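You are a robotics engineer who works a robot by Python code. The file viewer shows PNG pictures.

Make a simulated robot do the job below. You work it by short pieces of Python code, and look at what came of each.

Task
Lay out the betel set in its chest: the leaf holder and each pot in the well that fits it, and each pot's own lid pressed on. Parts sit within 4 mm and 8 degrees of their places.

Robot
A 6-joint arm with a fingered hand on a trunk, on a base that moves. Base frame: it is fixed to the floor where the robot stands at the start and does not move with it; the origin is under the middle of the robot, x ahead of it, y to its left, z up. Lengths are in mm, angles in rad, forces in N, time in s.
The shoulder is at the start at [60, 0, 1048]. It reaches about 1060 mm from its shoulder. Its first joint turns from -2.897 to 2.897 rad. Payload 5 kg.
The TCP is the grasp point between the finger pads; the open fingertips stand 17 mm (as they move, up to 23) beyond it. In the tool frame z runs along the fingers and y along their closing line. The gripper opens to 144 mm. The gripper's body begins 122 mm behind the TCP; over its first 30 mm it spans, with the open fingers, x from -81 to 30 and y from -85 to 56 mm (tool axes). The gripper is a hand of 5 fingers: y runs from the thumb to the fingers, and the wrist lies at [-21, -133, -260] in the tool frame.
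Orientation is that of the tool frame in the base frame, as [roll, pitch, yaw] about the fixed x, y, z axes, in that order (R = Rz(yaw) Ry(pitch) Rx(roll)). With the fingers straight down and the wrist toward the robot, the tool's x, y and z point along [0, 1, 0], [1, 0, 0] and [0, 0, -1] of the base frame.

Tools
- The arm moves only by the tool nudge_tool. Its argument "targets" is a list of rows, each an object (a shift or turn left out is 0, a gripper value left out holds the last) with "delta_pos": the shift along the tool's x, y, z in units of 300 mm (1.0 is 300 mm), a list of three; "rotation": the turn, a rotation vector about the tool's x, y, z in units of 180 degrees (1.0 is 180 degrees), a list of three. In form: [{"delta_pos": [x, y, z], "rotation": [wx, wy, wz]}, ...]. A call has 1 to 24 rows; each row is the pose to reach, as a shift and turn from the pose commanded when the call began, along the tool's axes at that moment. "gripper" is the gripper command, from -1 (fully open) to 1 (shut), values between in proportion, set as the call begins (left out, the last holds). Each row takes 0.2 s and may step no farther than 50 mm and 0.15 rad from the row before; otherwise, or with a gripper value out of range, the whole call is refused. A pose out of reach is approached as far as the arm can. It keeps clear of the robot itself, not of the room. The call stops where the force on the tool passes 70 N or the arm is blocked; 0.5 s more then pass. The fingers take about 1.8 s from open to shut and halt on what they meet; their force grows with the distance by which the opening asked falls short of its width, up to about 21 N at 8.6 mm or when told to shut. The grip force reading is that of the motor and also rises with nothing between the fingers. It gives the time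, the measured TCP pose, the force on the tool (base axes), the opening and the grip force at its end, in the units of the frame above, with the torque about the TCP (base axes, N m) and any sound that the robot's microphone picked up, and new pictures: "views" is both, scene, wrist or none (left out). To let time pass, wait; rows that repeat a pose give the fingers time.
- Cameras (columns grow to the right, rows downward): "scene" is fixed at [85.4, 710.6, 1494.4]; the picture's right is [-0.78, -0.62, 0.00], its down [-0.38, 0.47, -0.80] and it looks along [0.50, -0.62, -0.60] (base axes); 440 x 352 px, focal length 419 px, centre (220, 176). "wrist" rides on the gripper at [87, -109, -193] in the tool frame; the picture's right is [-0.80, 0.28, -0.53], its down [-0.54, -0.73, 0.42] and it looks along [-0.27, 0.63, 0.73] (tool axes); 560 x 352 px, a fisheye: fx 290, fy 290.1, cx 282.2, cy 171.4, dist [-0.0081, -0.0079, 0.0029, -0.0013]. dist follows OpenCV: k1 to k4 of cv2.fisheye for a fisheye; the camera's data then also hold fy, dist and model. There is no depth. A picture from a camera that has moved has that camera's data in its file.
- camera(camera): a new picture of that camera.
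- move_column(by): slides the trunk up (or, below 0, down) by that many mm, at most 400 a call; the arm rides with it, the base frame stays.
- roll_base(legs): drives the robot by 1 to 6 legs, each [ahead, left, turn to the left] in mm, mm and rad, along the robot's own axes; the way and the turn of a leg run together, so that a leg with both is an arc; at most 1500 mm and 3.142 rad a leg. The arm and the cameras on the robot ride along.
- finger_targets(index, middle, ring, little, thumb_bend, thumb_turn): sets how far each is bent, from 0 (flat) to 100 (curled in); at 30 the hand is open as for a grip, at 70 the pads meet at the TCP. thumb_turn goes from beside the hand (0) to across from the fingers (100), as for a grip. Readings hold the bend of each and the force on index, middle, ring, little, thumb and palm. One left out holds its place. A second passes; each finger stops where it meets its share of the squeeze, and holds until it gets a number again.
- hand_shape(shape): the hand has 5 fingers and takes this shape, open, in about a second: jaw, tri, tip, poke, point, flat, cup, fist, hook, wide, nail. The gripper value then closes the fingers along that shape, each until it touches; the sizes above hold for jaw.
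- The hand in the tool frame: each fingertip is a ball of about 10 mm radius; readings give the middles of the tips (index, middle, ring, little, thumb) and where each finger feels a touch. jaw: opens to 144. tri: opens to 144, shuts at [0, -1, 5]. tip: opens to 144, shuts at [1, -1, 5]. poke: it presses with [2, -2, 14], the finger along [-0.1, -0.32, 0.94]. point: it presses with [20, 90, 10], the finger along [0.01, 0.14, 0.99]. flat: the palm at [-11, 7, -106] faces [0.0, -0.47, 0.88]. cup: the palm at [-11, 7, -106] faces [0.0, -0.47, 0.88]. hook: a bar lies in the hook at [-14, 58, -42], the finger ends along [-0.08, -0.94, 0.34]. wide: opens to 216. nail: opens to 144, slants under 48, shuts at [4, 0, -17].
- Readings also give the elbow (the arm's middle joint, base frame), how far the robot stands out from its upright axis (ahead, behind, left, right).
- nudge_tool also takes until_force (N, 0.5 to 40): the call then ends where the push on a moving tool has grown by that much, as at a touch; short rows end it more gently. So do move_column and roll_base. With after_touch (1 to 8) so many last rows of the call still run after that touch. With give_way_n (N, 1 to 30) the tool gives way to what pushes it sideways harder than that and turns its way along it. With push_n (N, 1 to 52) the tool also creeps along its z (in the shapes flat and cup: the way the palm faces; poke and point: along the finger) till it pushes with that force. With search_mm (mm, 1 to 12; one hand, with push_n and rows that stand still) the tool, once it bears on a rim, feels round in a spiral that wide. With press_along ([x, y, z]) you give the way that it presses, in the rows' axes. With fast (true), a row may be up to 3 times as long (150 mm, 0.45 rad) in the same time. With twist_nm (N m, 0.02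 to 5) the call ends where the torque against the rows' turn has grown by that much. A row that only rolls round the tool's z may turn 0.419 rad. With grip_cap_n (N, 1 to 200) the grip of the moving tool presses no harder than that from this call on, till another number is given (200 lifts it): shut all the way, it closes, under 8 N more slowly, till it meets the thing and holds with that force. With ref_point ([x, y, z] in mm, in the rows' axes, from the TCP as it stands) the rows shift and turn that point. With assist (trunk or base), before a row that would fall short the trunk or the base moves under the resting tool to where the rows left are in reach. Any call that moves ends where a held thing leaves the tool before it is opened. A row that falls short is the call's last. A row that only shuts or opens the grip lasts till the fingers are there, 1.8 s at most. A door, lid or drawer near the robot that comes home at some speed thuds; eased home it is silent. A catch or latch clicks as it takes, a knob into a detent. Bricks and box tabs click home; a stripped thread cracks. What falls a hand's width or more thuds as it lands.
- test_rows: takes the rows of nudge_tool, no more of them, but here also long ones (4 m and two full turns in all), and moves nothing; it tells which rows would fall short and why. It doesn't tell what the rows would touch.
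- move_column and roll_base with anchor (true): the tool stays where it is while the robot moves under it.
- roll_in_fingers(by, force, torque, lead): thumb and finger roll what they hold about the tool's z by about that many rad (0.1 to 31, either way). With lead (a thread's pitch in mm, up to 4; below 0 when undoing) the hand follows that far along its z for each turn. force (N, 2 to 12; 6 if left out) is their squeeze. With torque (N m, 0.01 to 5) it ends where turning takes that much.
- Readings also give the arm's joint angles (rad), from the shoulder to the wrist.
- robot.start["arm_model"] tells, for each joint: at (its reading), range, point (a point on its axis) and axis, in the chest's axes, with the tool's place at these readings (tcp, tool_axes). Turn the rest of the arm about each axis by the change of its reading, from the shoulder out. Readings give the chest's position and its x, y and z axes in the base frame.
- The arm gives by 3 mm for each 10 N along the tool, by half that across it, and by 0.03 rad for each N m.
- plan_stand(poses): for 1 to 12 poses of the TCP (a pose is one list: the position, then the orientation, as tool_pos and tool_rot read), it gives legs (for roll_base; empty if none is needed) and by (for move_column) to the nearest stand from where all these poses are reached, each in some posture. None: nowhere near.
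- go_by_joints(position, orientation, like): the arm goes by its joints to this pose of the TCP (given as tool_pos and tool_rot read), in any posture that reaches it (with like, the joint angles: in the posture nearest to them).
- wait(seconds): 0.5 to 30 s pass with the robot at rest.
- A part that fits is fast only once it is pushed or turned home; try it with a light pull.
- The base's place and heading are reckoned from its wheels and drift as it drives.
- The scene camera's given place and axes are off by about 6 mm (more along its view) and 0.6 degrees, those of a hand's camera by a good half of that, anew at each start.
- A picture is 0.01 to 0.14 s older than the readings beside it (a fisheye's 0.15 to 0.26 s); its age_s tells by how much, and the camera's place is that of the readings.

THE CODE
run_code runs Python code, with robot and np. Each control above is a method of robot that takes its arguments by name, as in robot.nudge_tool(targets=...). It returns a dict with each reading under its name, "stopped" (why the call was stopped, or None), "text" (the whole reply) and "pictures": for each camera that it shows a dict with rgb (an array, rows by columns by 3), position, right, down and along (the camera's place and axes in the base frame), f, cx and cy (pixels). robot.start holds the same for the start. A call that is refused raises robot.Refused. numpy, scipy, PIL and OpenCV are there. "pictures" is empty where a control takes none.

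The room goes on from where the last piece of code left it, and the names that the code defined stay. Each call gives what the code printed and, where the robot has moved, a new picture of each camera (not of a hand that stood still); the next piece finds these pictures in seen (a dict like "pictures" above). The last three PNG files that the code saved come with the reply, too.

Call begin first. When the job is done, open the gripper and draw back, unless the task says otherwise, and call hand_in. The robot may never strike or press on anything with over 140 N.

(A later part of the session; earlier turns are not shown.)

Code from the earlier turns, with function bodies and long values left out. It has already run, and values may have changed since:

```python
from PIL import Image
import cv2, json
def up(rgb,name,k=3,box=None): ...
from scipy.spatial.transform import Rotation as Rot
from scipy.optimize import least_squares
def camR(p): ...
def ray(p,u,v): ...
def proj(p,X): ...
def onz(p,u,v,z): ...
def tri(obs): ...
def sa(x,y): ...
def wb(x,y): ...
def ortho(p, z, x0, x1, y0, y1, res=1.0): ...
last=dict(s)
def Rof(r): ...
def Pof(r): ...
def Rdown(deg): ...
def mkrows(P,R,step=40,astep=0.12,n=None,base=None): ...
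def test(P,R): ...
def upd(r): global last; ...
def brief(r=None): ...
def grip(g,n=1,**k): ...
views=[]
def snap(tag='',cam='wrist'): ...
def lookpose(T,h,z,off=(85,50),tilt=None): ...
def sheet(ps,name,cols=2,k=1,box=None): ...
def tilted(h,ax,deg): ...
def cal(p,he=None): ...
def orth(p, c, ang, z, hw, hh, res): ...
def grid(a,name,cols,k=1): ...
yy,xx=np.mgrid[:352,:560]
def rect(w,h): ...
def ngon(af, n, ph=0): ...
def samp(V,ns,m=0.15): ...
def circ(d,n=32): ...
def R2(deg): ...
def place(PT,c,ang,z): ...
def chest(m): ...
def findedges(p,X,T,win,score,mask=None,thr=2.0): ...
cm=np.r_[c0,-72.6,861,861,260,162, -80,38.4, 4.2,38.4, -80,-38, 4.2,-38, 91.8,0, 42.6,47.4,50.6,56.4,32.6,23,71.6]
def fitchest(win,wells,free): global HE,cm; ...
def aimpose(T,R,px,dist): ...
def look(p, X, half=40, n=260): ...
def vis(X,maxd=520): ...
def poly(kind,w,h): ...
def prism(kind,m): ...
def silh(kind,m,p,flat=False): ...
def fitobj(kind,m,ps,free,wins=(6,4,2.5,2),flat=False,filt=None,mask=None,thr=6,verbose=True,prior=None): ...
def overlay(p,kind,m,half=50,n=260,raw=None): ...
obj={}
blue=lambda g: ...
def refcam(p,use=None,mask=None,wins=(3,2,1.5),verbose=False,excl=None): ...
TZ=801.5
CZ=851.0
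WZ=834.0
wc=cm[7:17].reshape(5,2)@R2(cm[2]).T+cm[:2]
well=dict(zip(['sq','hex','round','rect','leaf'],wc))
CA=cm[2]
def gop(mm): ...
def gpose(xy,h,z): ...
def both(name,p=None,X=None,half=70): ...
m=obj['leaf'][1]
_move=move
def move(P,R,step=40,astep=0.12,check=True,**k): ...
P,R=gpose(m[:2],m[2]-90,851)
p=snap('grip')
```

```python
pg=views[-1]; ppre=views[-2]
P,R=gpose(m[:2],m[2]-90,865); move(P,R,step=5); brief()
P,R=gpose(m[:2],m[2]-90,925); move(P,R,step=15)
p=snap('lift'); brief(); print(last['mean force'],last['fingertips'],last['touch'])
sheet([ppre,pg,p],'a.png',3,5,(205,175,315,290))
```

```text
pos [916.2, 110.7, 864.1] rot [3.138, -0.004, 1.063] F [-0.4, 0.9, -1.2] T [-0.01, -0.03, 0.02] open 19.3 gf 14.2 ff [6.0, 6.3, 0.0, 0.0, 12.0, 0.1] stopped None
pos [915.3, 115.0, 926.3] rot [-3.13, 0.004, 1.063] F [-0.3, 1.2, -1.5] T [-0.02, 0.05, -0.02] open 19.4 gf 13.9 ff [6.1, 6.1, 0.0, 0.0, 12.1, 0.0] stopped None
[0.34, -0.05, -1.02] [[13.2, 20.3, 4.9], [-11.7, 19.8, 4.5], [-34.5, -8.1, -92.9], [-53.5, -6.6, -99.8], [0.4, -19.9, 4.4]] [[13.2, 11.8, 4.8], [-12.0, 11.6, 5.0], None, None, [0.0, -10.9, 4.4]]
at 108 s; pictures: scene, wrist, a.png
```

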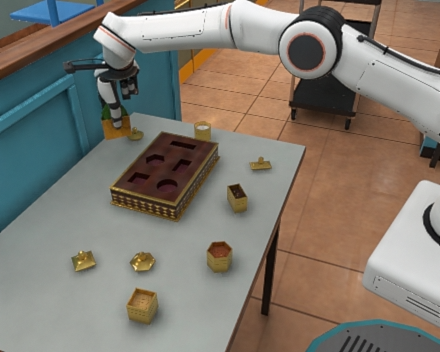

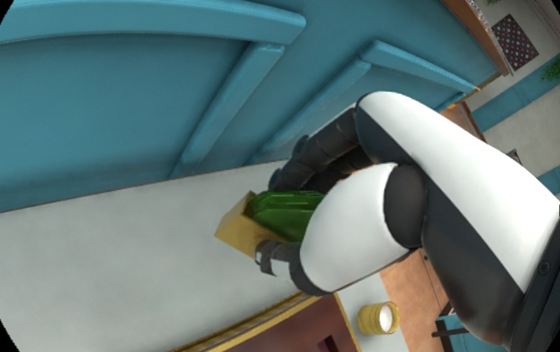

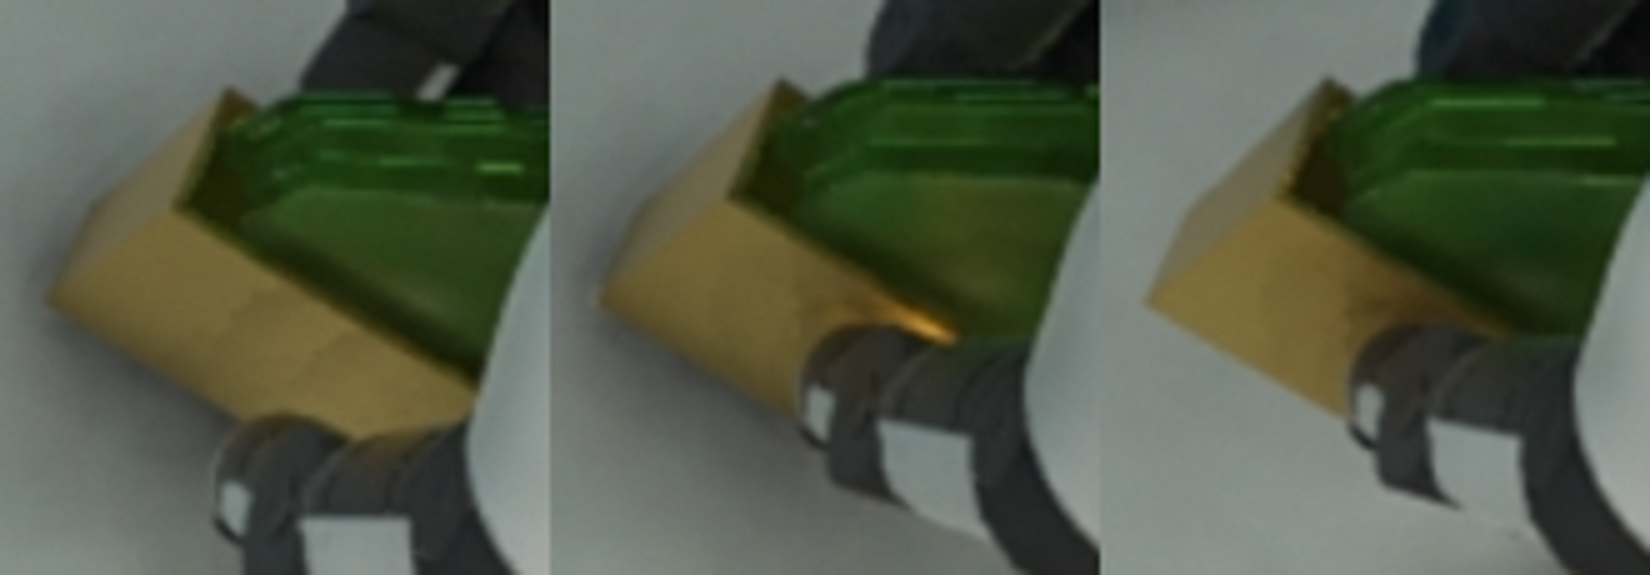

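```python
# nominal camera in tool frame
cp=np.mean([v['tR'].T@(v['position']-v['tp']) for v in views],0)
cR=Rot.from_matrix([ (camR(v)@v['tR']).T for v in views]).mean().as_matrix()
def toolcam(p):
    q=dict(p); q['position']=cp; q['right'],q['down'],q['along']=cR.T; return cal(q)
TC=toolcam(views[-1]); print(cp,TC['position'])
def toolpose(q):  # tool pose implied by a (calibrated/refined) camera pose
    R=camR(q).T@camR(TC); return q['position']-R@TC['position'],R
# object frame: origin bottom centre, z up.  pose=(t,R) in the camera's parent frame
def oedges(kind,w,h,H):
    X,T,f,fv,N,Cn=prism(kind,[0,0,0,0,H,w,h]); T=T.copy(); nf=len(f); T[nf:2*nf]*=-1
    return X,T,f,fv,N,Cn
def fit6(p,kind,dims,t,R,sig,mask,wins=(3,2,1.5),inner=True,filt=None,verbose=True,thr=5,t0=None,R0=None):
    X0,T0,f,fv,N,Cn=oedges(kind,*dims); nf=len(f); x=np.zeros(6); piv=np.array([0,0,dims[2]-12.])
    part=np.r_[np.zeros(nf),np.ones(nf),np.full(len(fv),2)]
    def pose(x):
        Rn=R@Rot.from_rotvec(np.radians(x[3:])).as_matrix(); return t+R@(x[:3]+piv)-Rn@piv,Rn
    for win in wins:
        tt,RR=pose(x); c=RR.T@(p['position']-tt); front=((c-Cn)*N).sum(1)>0; prev=np.roll(front,1)
        T=T0.copy(); T[2*nf:]*=np.where(prev[fv],1,-1)[:,None]
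        sil=np.r_[~front[f],front[f],front[fv]!=prev[fv]]
        inn=np.r_[front[f],np.zeros(nf,bool),front[fv]&prev[fv]&(kind!='round')]&inner
        def score(g):
            o=np.linalg.norm(g,axis=2); o[sil]=blue(g[sil]); return o
        ok,e,n,b=findedges(p,X0@RR.T+tt,T@RR.T,win,score,mask=mask,thr=thr); ok&=sil|inn
        if filt: ok&=filt(X0,part,sil)
        wt=np.where(sil,1,.6)
        def res(y):
            tt,RR=pose(y); return np.r_[((proj(p,X0[ok]@RR.T+tt)-e[ok])*n[ok]).sum(1)*wt[ok],y*0.4/np.array(sig)]
        r=least_squares(res,x,loss='soft_l1',f_scale=.4); x=r.x
    tt,RR=pose(x)
    if verbose: print('fit6 d',x,'n',ok.sum(),'rms %.2f'%np.sqrt(np.mean(r.fun[:-6]**2)))
    k=6; box=(195,165,325,295); im=np.array(Image.fromarray(p['rgb'][box[1]:box[3],box[0]:box[2]]).resize((130*k,130*k),Image.BICUBIC))
    for q in proj(p,X0[sil|inn]@RR.T+tt): cv2.circle(im,tuple(int(a) for a in (q-box[:2]+.5)*k),2,(255,0,0),-1)
    for q in e[ok]: cv2.circle(im,tuple(int(a) for a in (q-box[:2]+.5)*k),1,(0,255,255),-1)
    return tt,RR,im
def Rz(d): return Rot.from_euler('z',d,degrees=True).as_matrix()
def intool(p,t,R):
    P,Rt=toolpose(cal(p)); return Rt.T@(t-P),Rt.T@R
def mk(poly_):
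    mk_=np.zeros((352,560),np.uint8); cv2.fillPoly(mk_,[np.array(poly_)],1); mk_[np.hypot(xx-282,yy-171)>300]=1; mk_[:4]=1;mk_[-4:]=1;mk_[:,:4]=1;mk_[:,-4:]=1; return mk_
thumb=mk([(251,243),(262,236),(295,238),(300,160),(355,83),(420,85),(560,190),(560,352),(300,352),(300,305),(251,278)])
thumbpre=mk([(244,259),(256,253),(295,255),(300,160),(355,83),(420,85),(560,190),(560,352),(300,352),(300,310),(244,295)])
dimsL=(71.5,21.6,58.8)
t,R=intool(ppre,np.r_[m[:2],TZ],Rz(m[2])); print(t,R)
fl=lambda X,part,sil:~((part==0)&sil)
t1,R1,im1=fit6(toolcam(ppre),'rect',dimsL,t,R,[1,1,.5,.2,.2,.4],thumbpre,filt=fl); print(t1)
t2,R2_,im2=fit6(toolcam(p),'rect',dimsL,t1,R1,[.4,1.5,.4,2,.7,1],thumb,filt=fl); print(t2,np.degrees(Rot.from_matrix(R2_@np.diag([1,-1,-1])).as_rotvec()))
grid([im1,im2],'a.png',2)
```

```text
[  87.42 -109.45 -192.39] [  85.3  -109.88 -189.11]
[ 0.52 -1.76 50.06] [[ 1.   -0.   -0.01]
 [-0.   -1.    0.01]
 [-0.01 -0.01 -1.  ]]
fit6 d [ 0.79  0.19 -0.26 -1.11  1.38 -0.62] n 37 rms 0.30
[ 0.18 -1.05 50.3 ]
fit6 d [ 0.26 -2.27 -0.01  3.02  0.37  0.13] n 31 rms 0.28
[ 0.13 -1.25 50.25] [ 2.31 -1.41  0.46]
at 108 s; pictures: a.png
```

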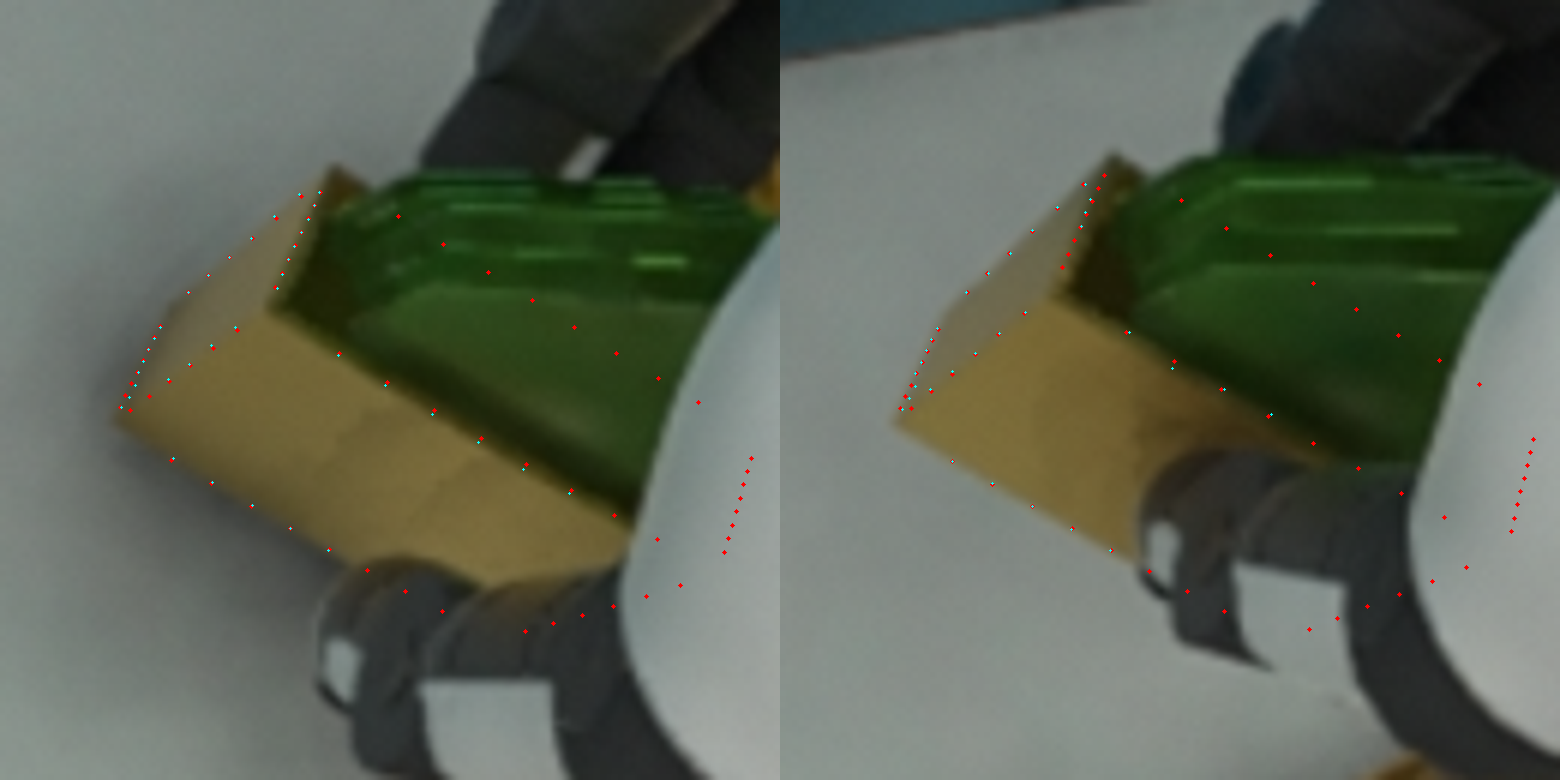

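```python
hand_t=np.array([0.3,-1.4,50.2]); hand_R=Rot.from_rotvec(np.radians([2.7,-0.4,0.2])).as_matrix()@np.diag([1,-1,-1.])
def toolfor(t,R):  # tool pose that puts the held object at (t,R)
    Rt=R@hand_R.T; return np.array(t,float)-Rt@hand_t,Rt
WA=CA+90
move(*toolfor([*well['leaf'],880],Rz(WA)),step=25,astep=.08); brief()
P,R=toolfor([*well['leaf'],858],Rz(WA)); move(P,R,step=10,until_force=5)
p=snap('over'); brief(); print(P,last['mean force'])
def exclheld(q,X,rad=None):
    # hide chest points that are covered by the held object
    kind,dims=held; V=poly(kind,dims[0],dims[1]); V=np.vstack([np.c_[V,0*V[:,0]],np.c_[V,0*V[:,0]+dims[2]+extra]])
    uv=proj(TC,V@hand_R.T+hand_t).astype(np.float32); hull=cv2.convexHull(uv)
    return np.array([cv2.pointPolygonTest(hull,(float(a),float(b)),True)>-4 for a,b in proj(q,X)])
held=('rect',dimsL); extra=50
def showover(p,q,name='a.png',box=(150,130,350,330),k=6,wname=None):
    im=np.array(Image.fromarray(p['rgb'][box[1]:box[3],box[0]:box[2]]).resize(((box[2]-box[0])*k,(box[3]-box[1])*k),Image.BICUBIC))
    X,T,L=chest(cm)
    for a in proj(q,X): cv2.circle(im,tuple(int(b) for b in (a-box[:2]+.5)*k),2,(0,255,0),-1)
    kind,dims=held; X0=oedges(kind,*dims)[0]
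    for a in proj(TC,X0@hand_R.T+hand_t): cv2.circle(im,tuple(int(b) for b in (a-box[:2]+.5)*k),1,(255,0,0),-1)
    Image.fromarray(im).save(name)
def heldpose(q):
    Pt,Rt=toolpose(q); return Pt+Rt@hand_t,Rt@hand_R
def report(q,tgt,ang):
    t,R=heldpose(q); e=np.degrees(Rot.from_matrix(R@Rz(ang).T).as_rotvec())
    print('held bottom',t,'err',t[:2]-tgt[:2],'rot err',e,'tool by chest',toolpose(q)[0]); return t,R
q=refcam(p,excl=exclheld,verbose=True); report(q,well['leaf'],WA); showover(p,q)
```

```text
pos [768.7, 11.8, 928.4] rot [3.095, -0.016, 0.309] F [0.4, -0.6, -0.6] T [0.05, -0.03, -0.01] open 18.6 gf 13.6 ff [6.4, 5.8, 0.1, 0.0, 12.4, 0.0] stopped None
pos [765.9, 13.3, 908.6] rot [3.089, -0.002, 0.311] F [0.6, 0.6, -1.6] T [0.01, -0.02, -0.01] open 18.6 gf 14.2 ff [6.4, 6.0, 0.0, 0.0, 12.2, 0.0] stopped None
[767.86  13.82 908.21] [-0.13, -0.1, -1.53]
refcam [ 0.63 -1.42 -1.04  0.21 -1.52  0.28] n 94 rms 0.21
held bottom [767.82  11.82 858.55] err [-0.95 -1.28] rot err [-0.28  0.21  0.18] tool by chest [767.09  12.78 908.76]
at 112 s; pictures: scene, wrist, a.png
```

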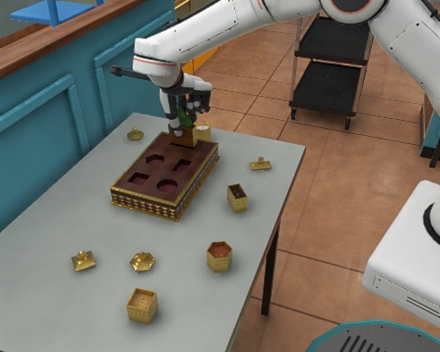

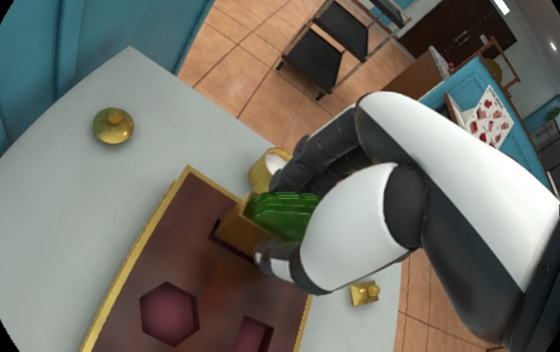

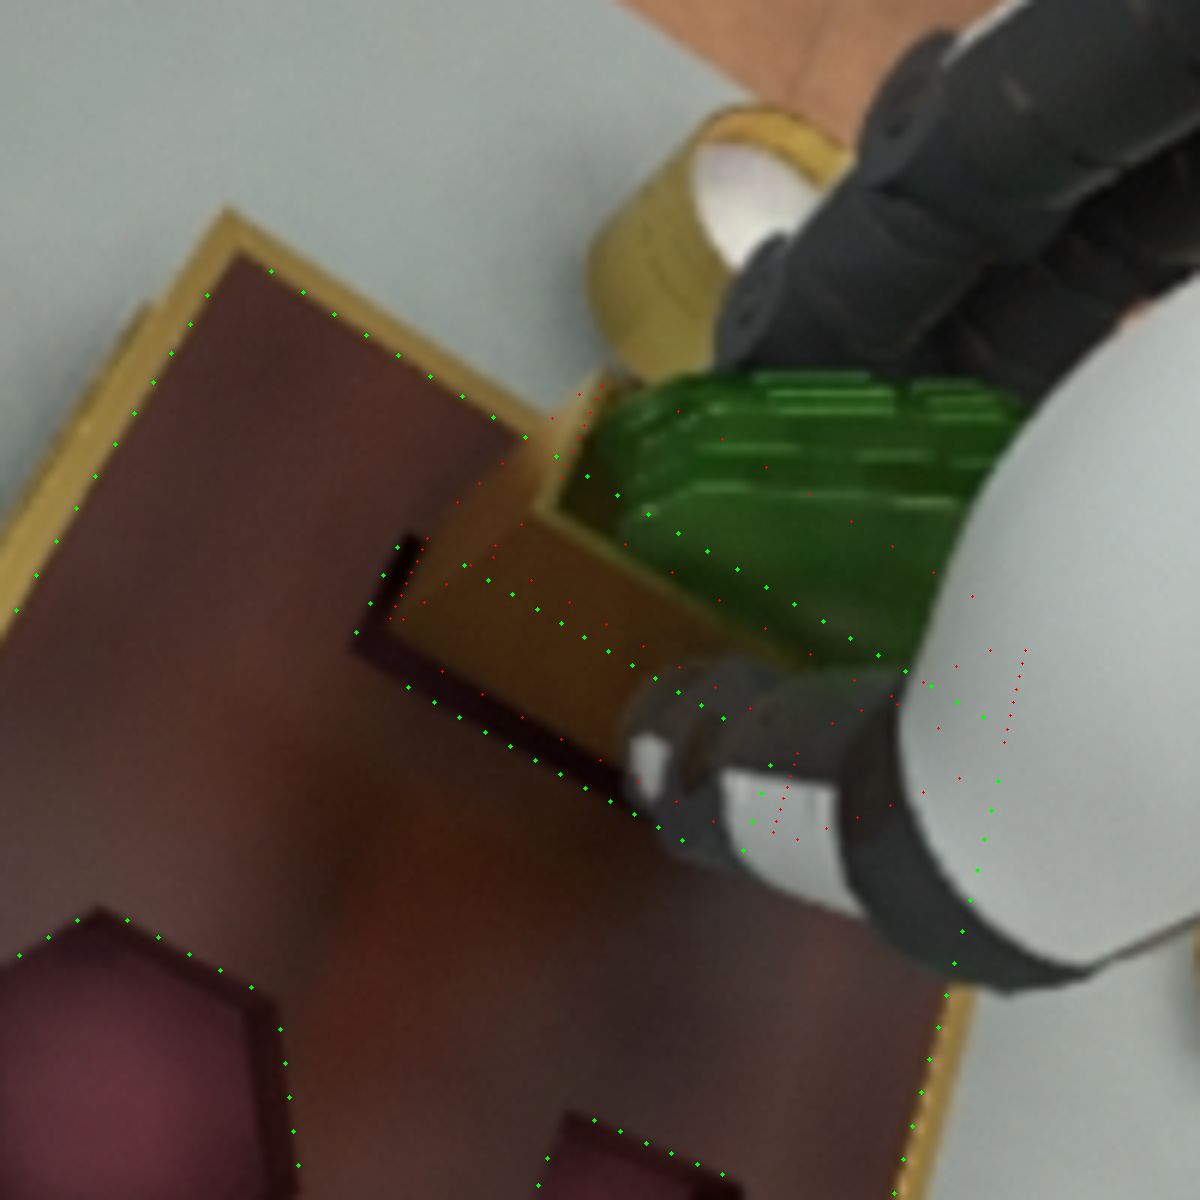

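```python
def shift(d,rot=(0,0,0),step=5,n=None,ref=None,hold=0,**k):
    R0=Rof(last); dl=R0.T@np.array(d,float); w=R0.T@np.radians(np.array(rot,float))
    n=n or int(max(1,np.ceil(np.linalg.norm(dl)/step),np.ceil(np.linalg.norm(w)/0.08)))
    rows=[{'delta_pos':list(map(float,dl*(i/n)/300)),'rotation':list(map(float,w*(i/n)/np.pi))} for i in range(1,n+1)]
    rows+=rows[-1:]*hold
    if ref is not None: k['ref_point']=list(map(float,ref))
    r=upd(robot.nudge_tool(targets=rows,**k))
    if r['stopped']: print('STOP',r['stopped'])
    return r
def servo(tgt,ang,z,use=None,it=3,tol=0.35,q=None,doang=True):
    for i in range(it+1):
        if q is None:
            p=snap('over'); q=refcam(p,use=use,excl=exclheld,verbose=True)
        t,R=report(q,tgt,ang)
        d=np.r_[tgt[:2],z]-t; e=np.degrees(Rot.from_matrix(Rz(ang)@R.T).as_rotvec())
        if i==it or (np.linalg.norm(d[:2])<tol and abs(d[2])<1.2 and np.abs(e).max()<0.6): break
        shift(d,e if np.abs(e).max()>0.4 else (0,0,0),ref=hand_t,until_force=5); q=None
    return views[-1],q
p,q=servo(well['leaf'],WA,854,q=q); brief(); showover(p,q)
```

```text
held bottom [767.82  11.82 858.55] err [-0.95 -1.28] rot err [-0.28  0.21  0.18] tool by chest [767.09  12.78 908.76]
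refcam [-1.72 -1.3  -0.08 -0.16  0.1   0.3 ] n 83 rms 0.23
held bottom [768.9   13.55 854.66] err [0.13 0.45] rot err [-0.35  0.23  0.13] tool by chest [768.18  14.58 904.86]
refcam [-0.07 -0.35 -0.81  0.23 -1.9   1.37] n 82 rms 0.25
held bottom [768.44  12.91 853.14] err [-0.32 -0.19] rot err [-0.38  0.23  0.17] tool by chest [767.73  13.97 903.35]
refcam [-0.16 -0.01 -0.95  0.97 -0.53 -0.5 ] n 82 rms 0.20
held bottom [770.15  12.84 854.42] err [ 1.38 -0.26] rot err [-0.41  0.26  0.18] tool by chest [769.46  13.93 904.62]
pos [769.3, 14.1, 903.8] rot [3.09, -0.002, 0.312] F [0.1, -0.2, -0.3] T [0.0, 0.03, 0.0] open 18.6 gf 13.8 ff [6.2, 6.3, 0.0, 0.0, 12.5, 0.0] stopped None
at 116 s; pictures: scene, wrist, a.png
```

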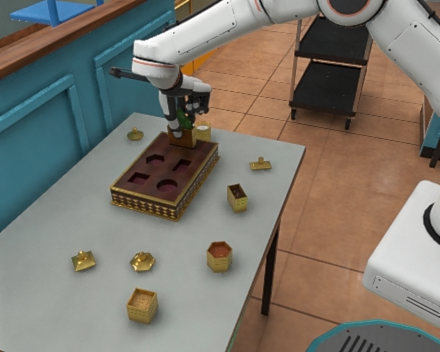

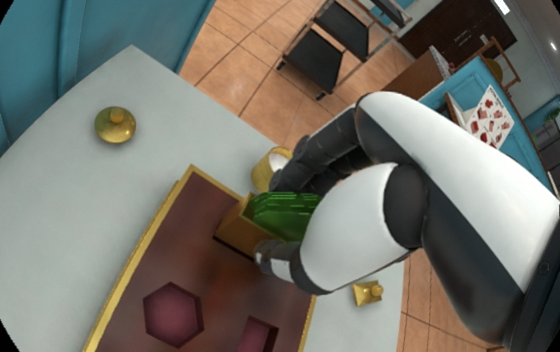

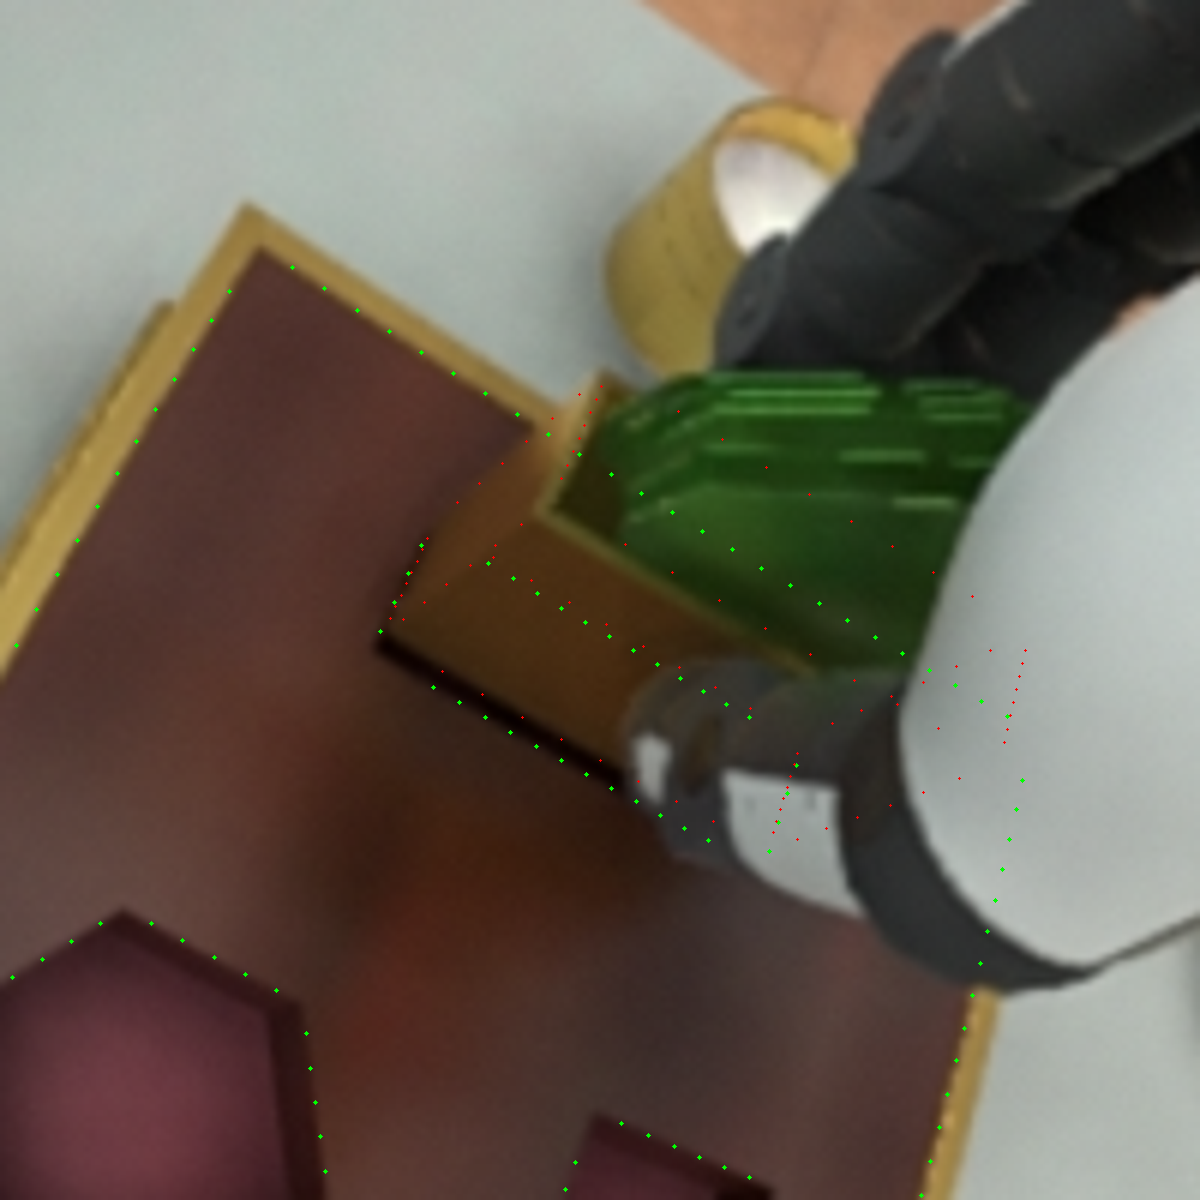

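```python
shift([-1.2,0.2,-1.0],until_force=3)
p=snap('over'); q=refcam(p,excl=exclheld); t,R=report(q,well['leaf'],WA)
d=well['leaf']-t[:2]
shift([d[0]*.7,d[1]*.7,-7],step=1.2,until_force=2.5); brief()
p=snap('in'); print(last['mean force']); q=refcam(p,excl=exclheld); t,R=report(q,well['leaf'],WA); showover(p,q)
```

```text
held bottom [768.24  14.09 853.59] err [-0.52  0.99] rot err [-0.39  0.24  0.13] tool by chest [767.54  15.15 903.8 ]
pos [767.7, 13.1, 896.1] rot [3.09, -0.002, 0.312] F [0.2, 0.2, -0.3] T [-0.01, -0.01, 0.0] open 18.6 gf 13.7 ff [6.2, 6.0, 0.1, 0.0, 12.7, 0.1] stopped None
[-0.15, 0.37, -1.58]
held bottom [768.41  12.63 846.33] err [-0.36 -0.47] rot err [-0.27  0.26  0.15] tool by chest [767.73  13.59 896.53]
at 119 s; pictures: scene, wrist, a.png
```

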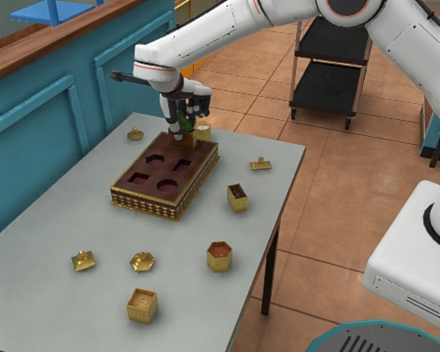

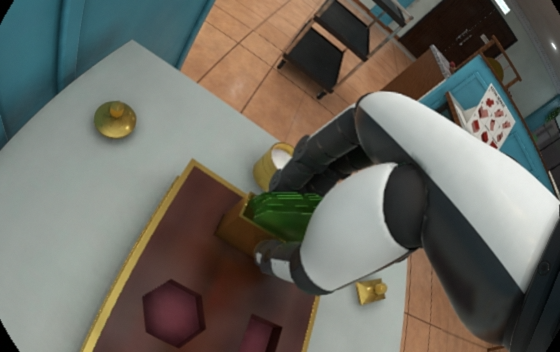

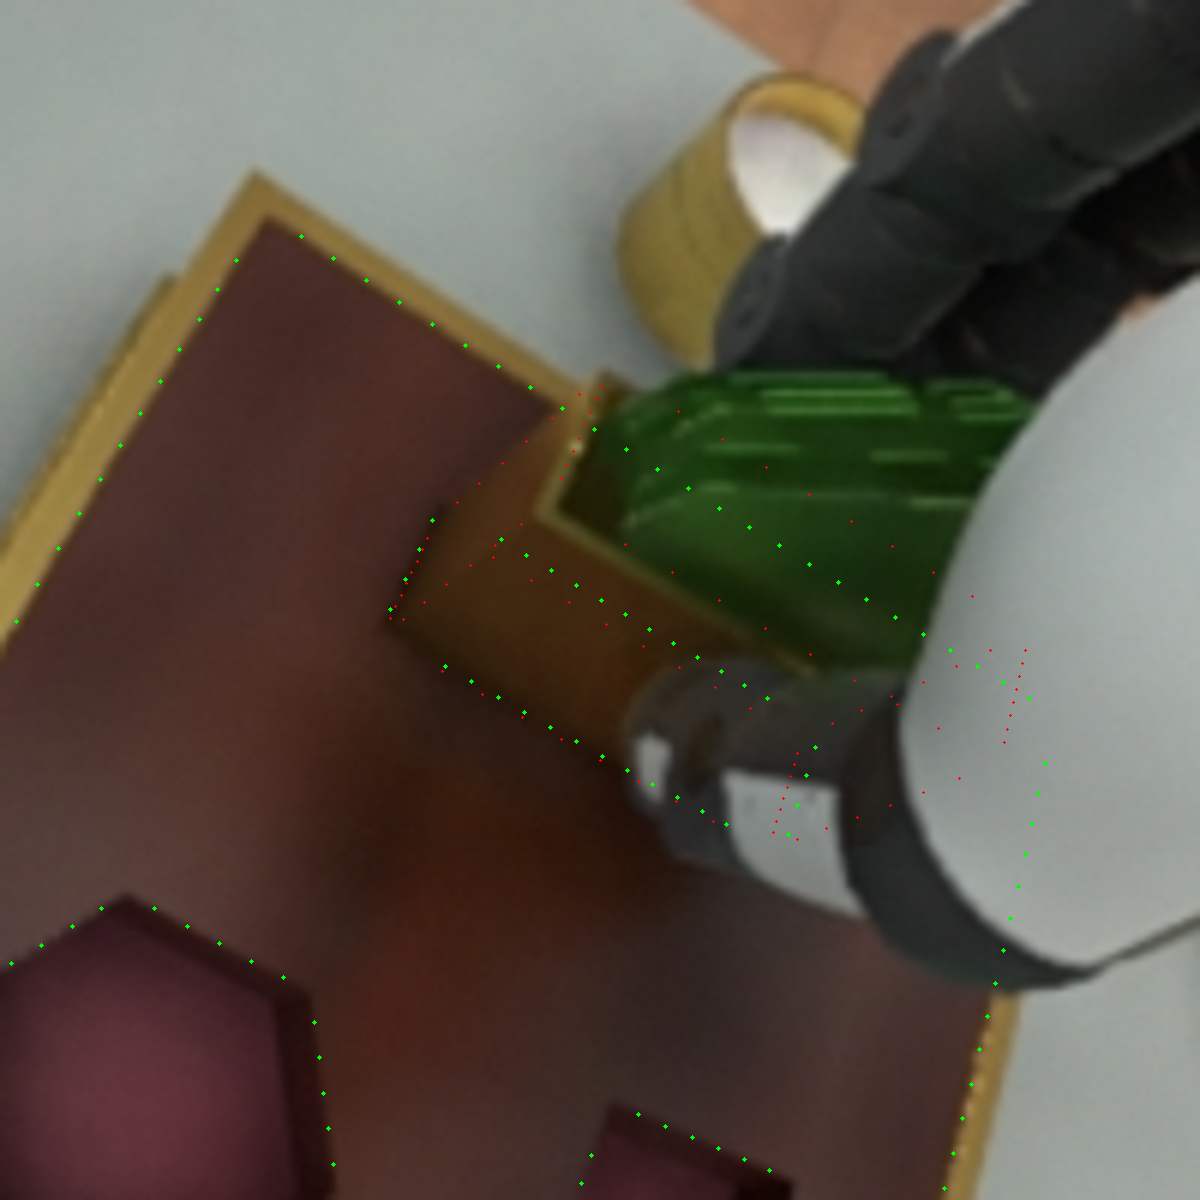

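```python
shift([0.2,0.2,-16],step=1.5,until_force=4); brief()
p=snap('in'); print(last['mean force']); q=refcam(p,excl=exclheld); t,R=report(q,well['leaf'],WA)
```

```text
STOP stopped in row 11: the force on the tool changed by as much as was asked; the commanded pose now lies on the row's line, as far along as the tool got
pos [768.6, 14.9, 885.7] rot [3.09, -0.002, 0.312] F [-0.7, -0.8, 0.3] T [0.02, 0.03, 0.02] open 18.5 gf 14.8 ff [5.9, 6.5, 0.1, 0.0, 12.5, 0.0] stopped stopped in row 11: the force on the tool changed by as much as was asked; the commanded pose now lies on the row's line, as far along as the tool got
[-0.13, -0.67, 0.54]
held bottom [769.47  12.92 835.11] err [ 0.7  -0.18] rot err [-0.38  0.28  0.11] tool by chest [768.81  13.97 885.32]
at 122 s; pictures: scene, wrist
```

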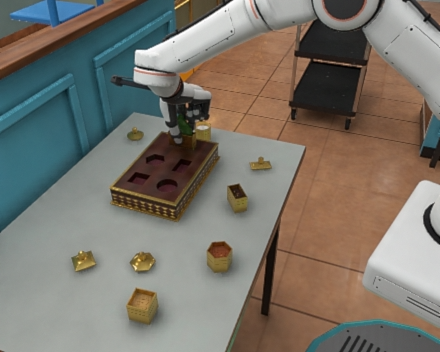

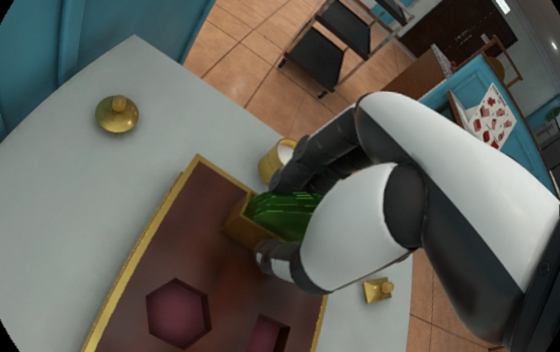

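```python
shift([0,0,-4],step=0.8,until_force=6); brief()
p=snap('in'); print(last['mean force'],last['text'][-200:]); q=refcam(p,excl=exclheld); t,R=report(q,well['leaf'],WA)
grip(gop(46),3); brief()
shift([0,0,100],step=10,until_force=6); brief()
p=snap('after')
```

```text
pos [768.6, 15.0, 885.3] rot [3.09, -0.004, 0.312] F [-1.0, -2.0, 5.4] T [0.04, 0.02, -0.04] open 18.7 gf 13.3 ff [6.6, 7.0, 0.0, 0.1, 12.8, 0.1] stopped None
[-0.45, -0.52, 5.74] 56.0]
robot x, y, heading: [3.0, -1.3, -0.002]
stands out: [827.0, 319.0, 319.0, 319.0]
chest position: [1.8, 0.3, 1123.5]
chest axes: [[1.0, 0.0, -0.0013], [0.0, 1.0, -0.0007], [0.0013, 0.0007, 1.0]]
held bottom [769.62  12.98 834.81] err [ 0.85 -0.12] rot err [-0.38  0.18  0.14] tool by chest [768.86  14.04 885.01]
pos [768.8, 15.2, 885.7] rot [3.09, -0.002, 0.312] F [-0.5, -1.2, 0.6] T [-0.03, 0.01, 0.01] open 45.5 gf 0.0 ff [0.0, 0.0, 0.0, 0.0, 0.0, 0.0] stopped None
pos [767.7, 14.1, 979.8] rot [3.09, -0.002, 0.312] F [0.2, -0.4, -1.3] T [-0.04, 0.04, 0.01] open 45.5 gf 0.1 ff [0.1, 0.0, 0.0, 0.0, 0.0, 0.1] stopped None
at 132 s; pictures: scene, wrist
```

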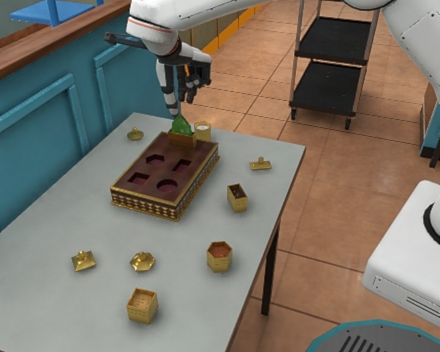

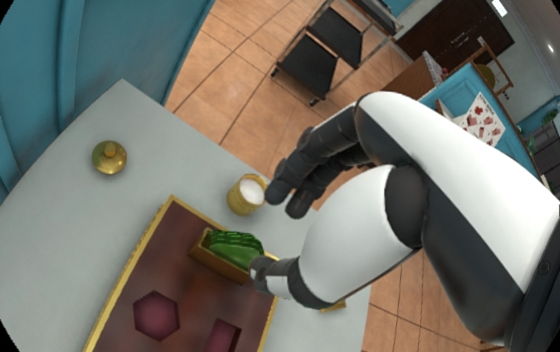

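```python
def gpose(xy,h,z):
    R=Rdown(h); return np.array([xy[0],xy[1],z])-R[:,1]*0.2,R
PH=43.5
def approach(k,h,op,zg=840,zh=885,ztr=1010):
    kind,m=obj[k]
    if Pof(last)[2]<ztr-15: move([*Pof(last)[:2],ztr],Rof(last),step=25)
    grip(gop(op),2)
    move(*gpose(m[:2],h,ztr)); move(*gpose(m[:2],h,zh),step=25)
    p=snap('hover'); brief(); print(last['joint angles'])
    mm=m.copy(); mm[3]=TZ; mm[4]=TZ+PH
    mm,ob=fitobj(kind,mm,[cal(p)],[0,1,2] if kind!='round' else [0,1],wins=(3,2),mask=thumbpre)
    move(*gpose((m[:2]+mm[:2])/2,h,zg),step=8,until_force=4)
    p=snap('pre'); brief()
    return p
ppre=approach('rectpot',58,54)
kind,m=obj['rectpot']; dims=(55.6,31.7,PH)
t,R=intool(ppre,np.r_[m[:2],TZ],Rz(m[2])); print(t)
t1,R1,im1=fit6(toolcam(ppre),kind,dims,t,R,[1,1,.4,.1,.1,.5],thumbpre); print(t1)
grid([im1],'a.png',1)
```

```text
pos [534.5, 78.5, 886.2] rot [-3.139, -0.007, 2.584] F [0.8, -0.3, 0.2] T [0.01, -0.01, 0.0] open 53.4 gf 0.1 ff [0.1, 0.0, 0.0, 0.0, 0.0, 0.0] stopped None
[0.115, 0.312, 0.0, 2.178, 0.894, 0.768, -2.222]
rect [536.14  76.14 -32.24 801.5  845.    56.09  31.78] rms [0.21] [31]
pos [535.2, 73.4, 839.9] rot [-3.136, -0.001, 2.583] F [0.5, -0.2, 0.3] T [-0.04, 0.02, -0.02] open 53.4 gf 0.0 ff [0.0, 0.1, 0.0, 0.0, 0.1, 0.0] stopped None
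[ 0.46  1.04 38.09]
fit6 d [-0.25  1.77  0.52 -0.02  0.01 -0.75] n 39 rms 0.28
[ 0.71  2.8  37.55]
at 143 s; pictures: scene, wrist, a.png
```

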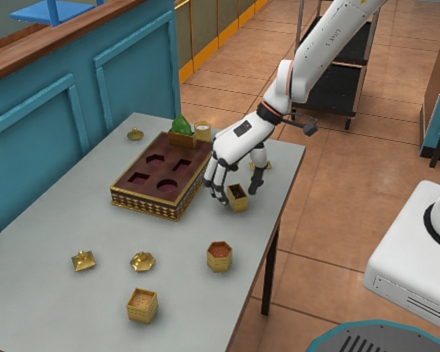

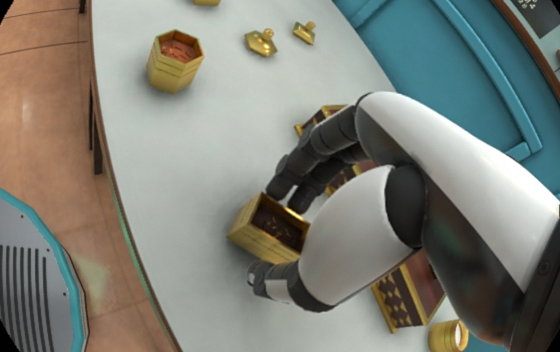

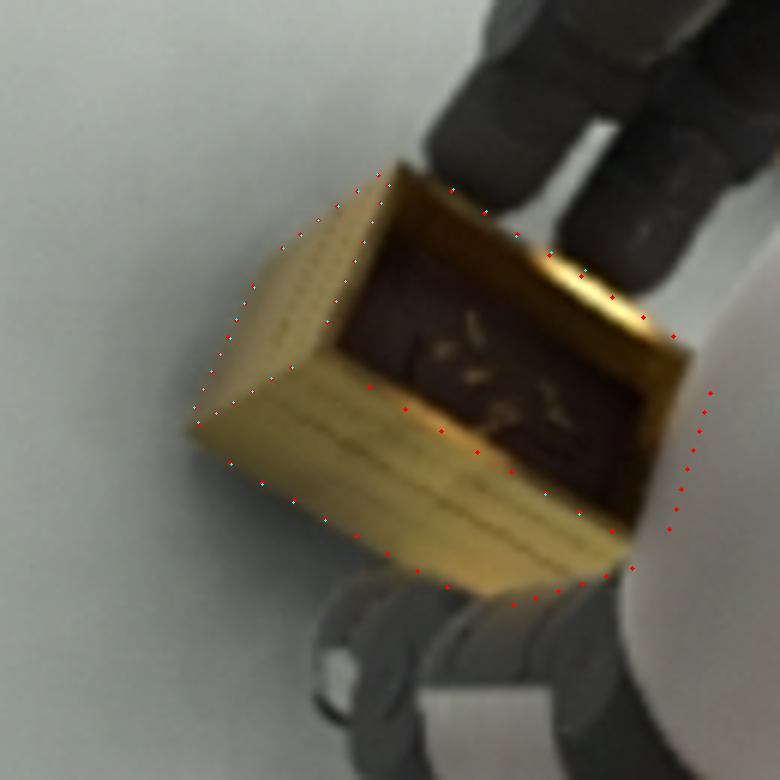

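```python
def centre(kind,dims,t1,R1,mask,tgt=(0,0.2),it=3,tol=0.7,sig=(1.5,1.5,.5,.1,.1,.5),**k):
    im=None
    for i in range(it):
        d=np.array([t1[0]-tgt[0],t1[1]-tgt[1],0])
        if np.linalg.norm(d)<tol: break
        shift(Rof(last)@d,until_force=3); p=snap('pre'); t1=t1-d
        t1=t1.copy(); 
        t1,R1,im=fit6(toolcam(p),kind,dims,t1,R1,sig,mask,**k); print('in tool',t1)
    return t1,R1,im
def rotdev(R,R0): return np.degrees(Rot.from_matrix(R@R0.T).as_rotvec())
def closelift(w,dz=70,cap=14):
    grip(gop(w+7),2)
    grip(1,3,grip_cap_n=5); brief()
    grip(1,3,grip_cap_n=cap); brief(); print(last['fingertips'],last.get('touch'))
    shift([0,0,12],step=4); shift([0,0,dz-12],step=12)
    p=snap('lift'); brief(); print(last['mean force'],last['fingertips'],last.get('touch'))
    return p
t1,R1,im1=centre(kind,dims,t1,R1,thumbpre)
p=closelift(32)
thumb=mk([(249,250),(260,243),(295,243),(300,160),(355,83),(420,85),(560,190),(560,352),(300,352),(300,305),(249,282)])
t2,R2_,im2=fit6(toolcam(p),kind,dims,t1,R1,[.6,1.5,.5,2.5,1,1.5],thumb); print(t2,rotdev(R2_,R1),R2_)
grid([i for i in (im1,im2) if i is not None],'a.png',2)
```

```text
fit6 d [ 0.17 -0.89  0.44 -0.02  0.   -0.07] n 40 rms 0.26
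in tool [-0.16 -0.71 37.12]
fit6 d [ 0.28  0.11  0.04  0.   -0.   -0.04] n 39 rms 0.22
in tool [-0.29  0.3  37.08]
pos [536.2, 77.1, 838.3] rot [-3.136, -0.001, 2.583] F [0.8, -0.3, -0.3] T [0.04, -0.02, 0.04] open 30.0 gf 4.7 ff [2.4, 1.8, 0.0, 0.0, 3.9, 0.1] stopped None
pos [536.4, 76.8, 838.3] rot [-3.136, -0.001, 2.583] F [1.2, 0.1, -0.5] T [-0.02, 0.0, -0.02] open 29.2 gf 14.0 ff [6.4, 6.2, 0.0, 0.0, 12.6, 0.0] stopped None
[[13.1, 24.6, 4.8], [-11.8, 24.3, 4.2], [-36.6, -5.7, -91.3], [-53.0, -6.8, -98.6], [0.1, -24.0, 4.0]] [[12.0, 15.6, 4.9], [-11.4, 16.2, 5.2], None, None, [0.1, -15.6, 4.2]]
pos [536.6, 78.0, 907.0] rot [-3.136, -0.001, 2.583] F [-0.6, 0.0, -1.4] T [0.02, 0.01, -0.01] open 29.0 gf 13.9 ff [6.4, 5.8, 0.0, 0.1, 12.3, 0.0] stopped None
[0.08, -0.25, -1.83] [[13.1, 24.6, 4.8], [-11.8, 24.3, 4.2], [-36.6, -5.7, -91.3], [-53.0, -6.8, -98.6], [0.1, -24.0, 4.0]] [[12.1, 15.3, 4.9], [-11.5, 15.6, 4.7], None, None, [-0.8, -15.6, 3.8]]
fit6 d [ 0.1   1.01 -0.11 -2.52  0.79  0.58] n 39 rms 0.23
[ 0.05 -0.08 37.16] [ 2.51  0.82 -0.59] [[-1.   -0.   -0.01]
 [-0.01  1.    0.04]
 [ 0.01  0.04 -1.  ]]
at 152 s; pictures: scene, wrist, a.png
```

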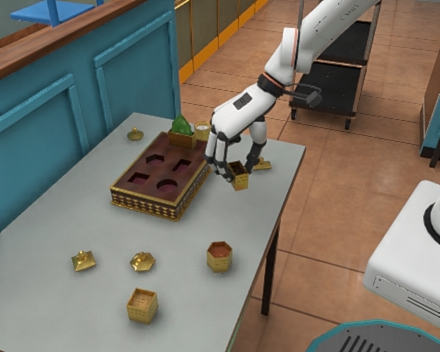

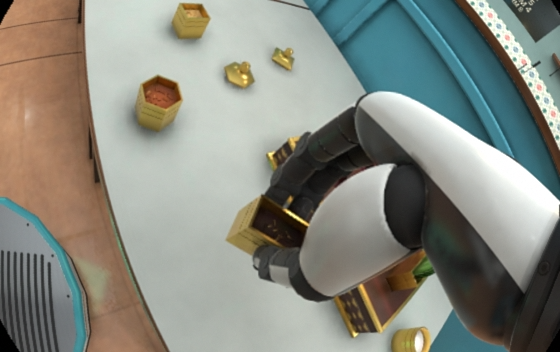

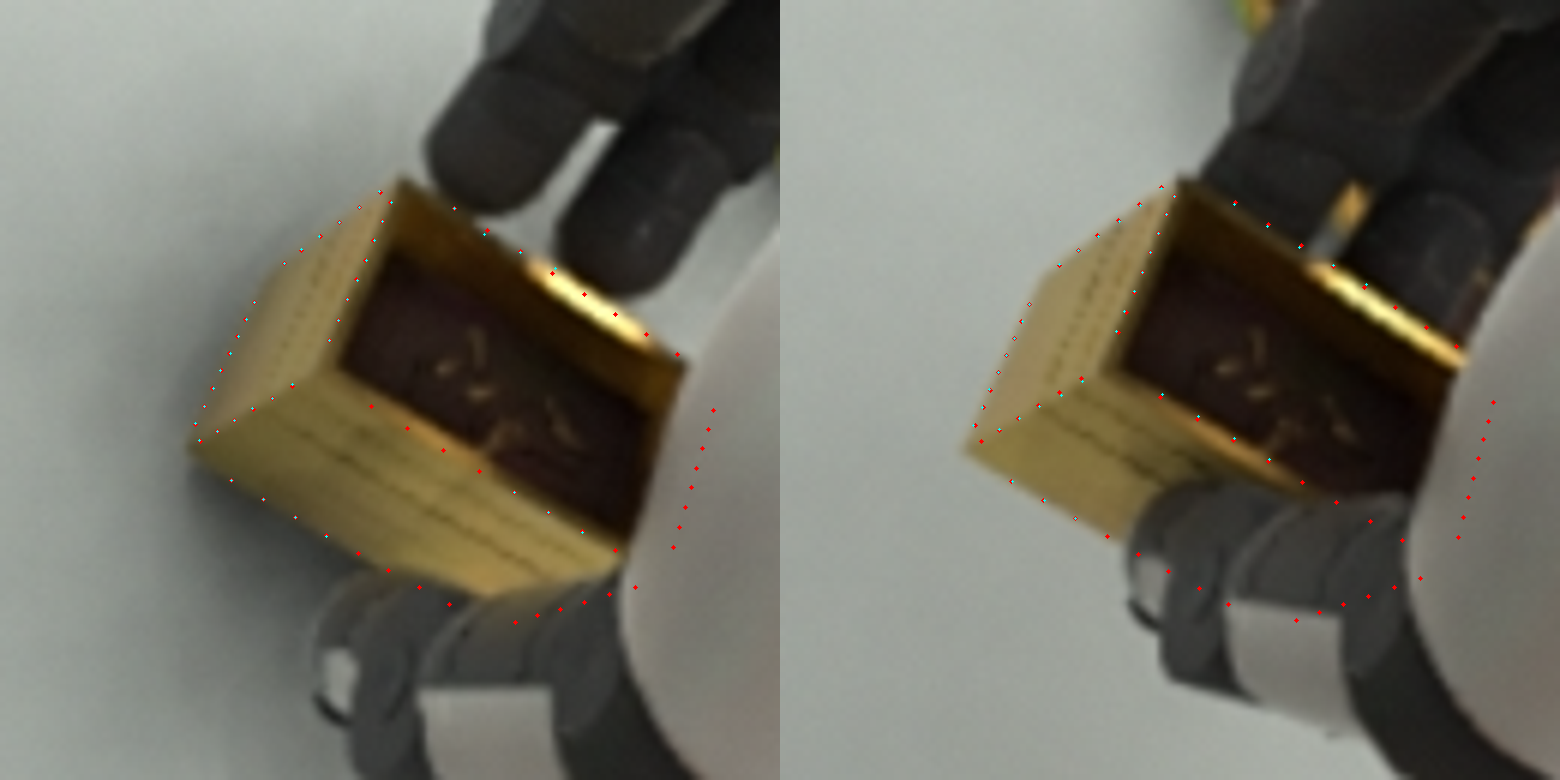

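```python
hand_t,hand_R=t2,R2_; held=(kind,dims); extra=0
placed=[('rect',(72,22,110),well['leaf'],WA)]
_exclheld=exclheld
def exclheld(q,X):
    o=_exclheld(q,X); uvX=proj(q,X)
    for kd,dm,c,a in placed:
        V=poly(kd,dm[0],dm[1])@R2(a).T+c; V=np.vstack([np.c_[V,0*V[:,0]+CZ],np.c_[V,0*V[:,0]+WZ+dm[2]]])
        hull=cv2.convexHull(proj(q,V).astype(np.float32))
        o|=np.array([cv2.pointPolygonTest(hull,(float(a),float(b)),True)>-4 for a,b in uvX])
    return o
shift([0,0,30],step=15)
move(*toolfor([*well['rect'],900],Rz(CA)),step=25,astep=.08)
move(*toolfor([*well['rect'],860],Rz(CA)),step=10,until_force=4); brief()
p,q=servo(well['rect'],CA,854.5,it=2,tol=.5); showover(p,q)
```

```text
pos [704.2, 86.1, 898.6] rot [3.102, 0.014, 1.881] F [-1.1, -0.7, -1.0] T [0.03, 0.0, 0.01] open 28.9 gf 13.4 ff [6.1, 5.7, 0.1, 0.0, 11.9, 0.0] stopped None
refcam [ 1.09  0.74 -0.99  1.11  0.37  1.1 ] n 159 rms 0.25
held bottom [706.11  86.5  859.87] err [ 1.48 -0.7 ] rot err [-0.07 -0.16 -0.05] tool by chest [704.61  86.58 897.  ]
refcam [-0.71  0.26 -0.28 -0.05  0.49  0.3 ] n 153 rms 0.23
held bottom [704.06  88.22 854.85] err [-0.57  1.03] rot err [-0.05 -0.22 -0.04] tool by chest [702.52  88.29 891.98]
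refcam [ 0.03 -0.17  0.21 -0.16  0.13  1.55] n 153 rms 0.24
held bottom [704.97  87.35 854.66] err [0.34 0.15] rot err [-0.07 -0.17 -0.03] tool by chest [703.47  87.43 891.79]
at 160 s; pictures: scene, wrist, a.png
```

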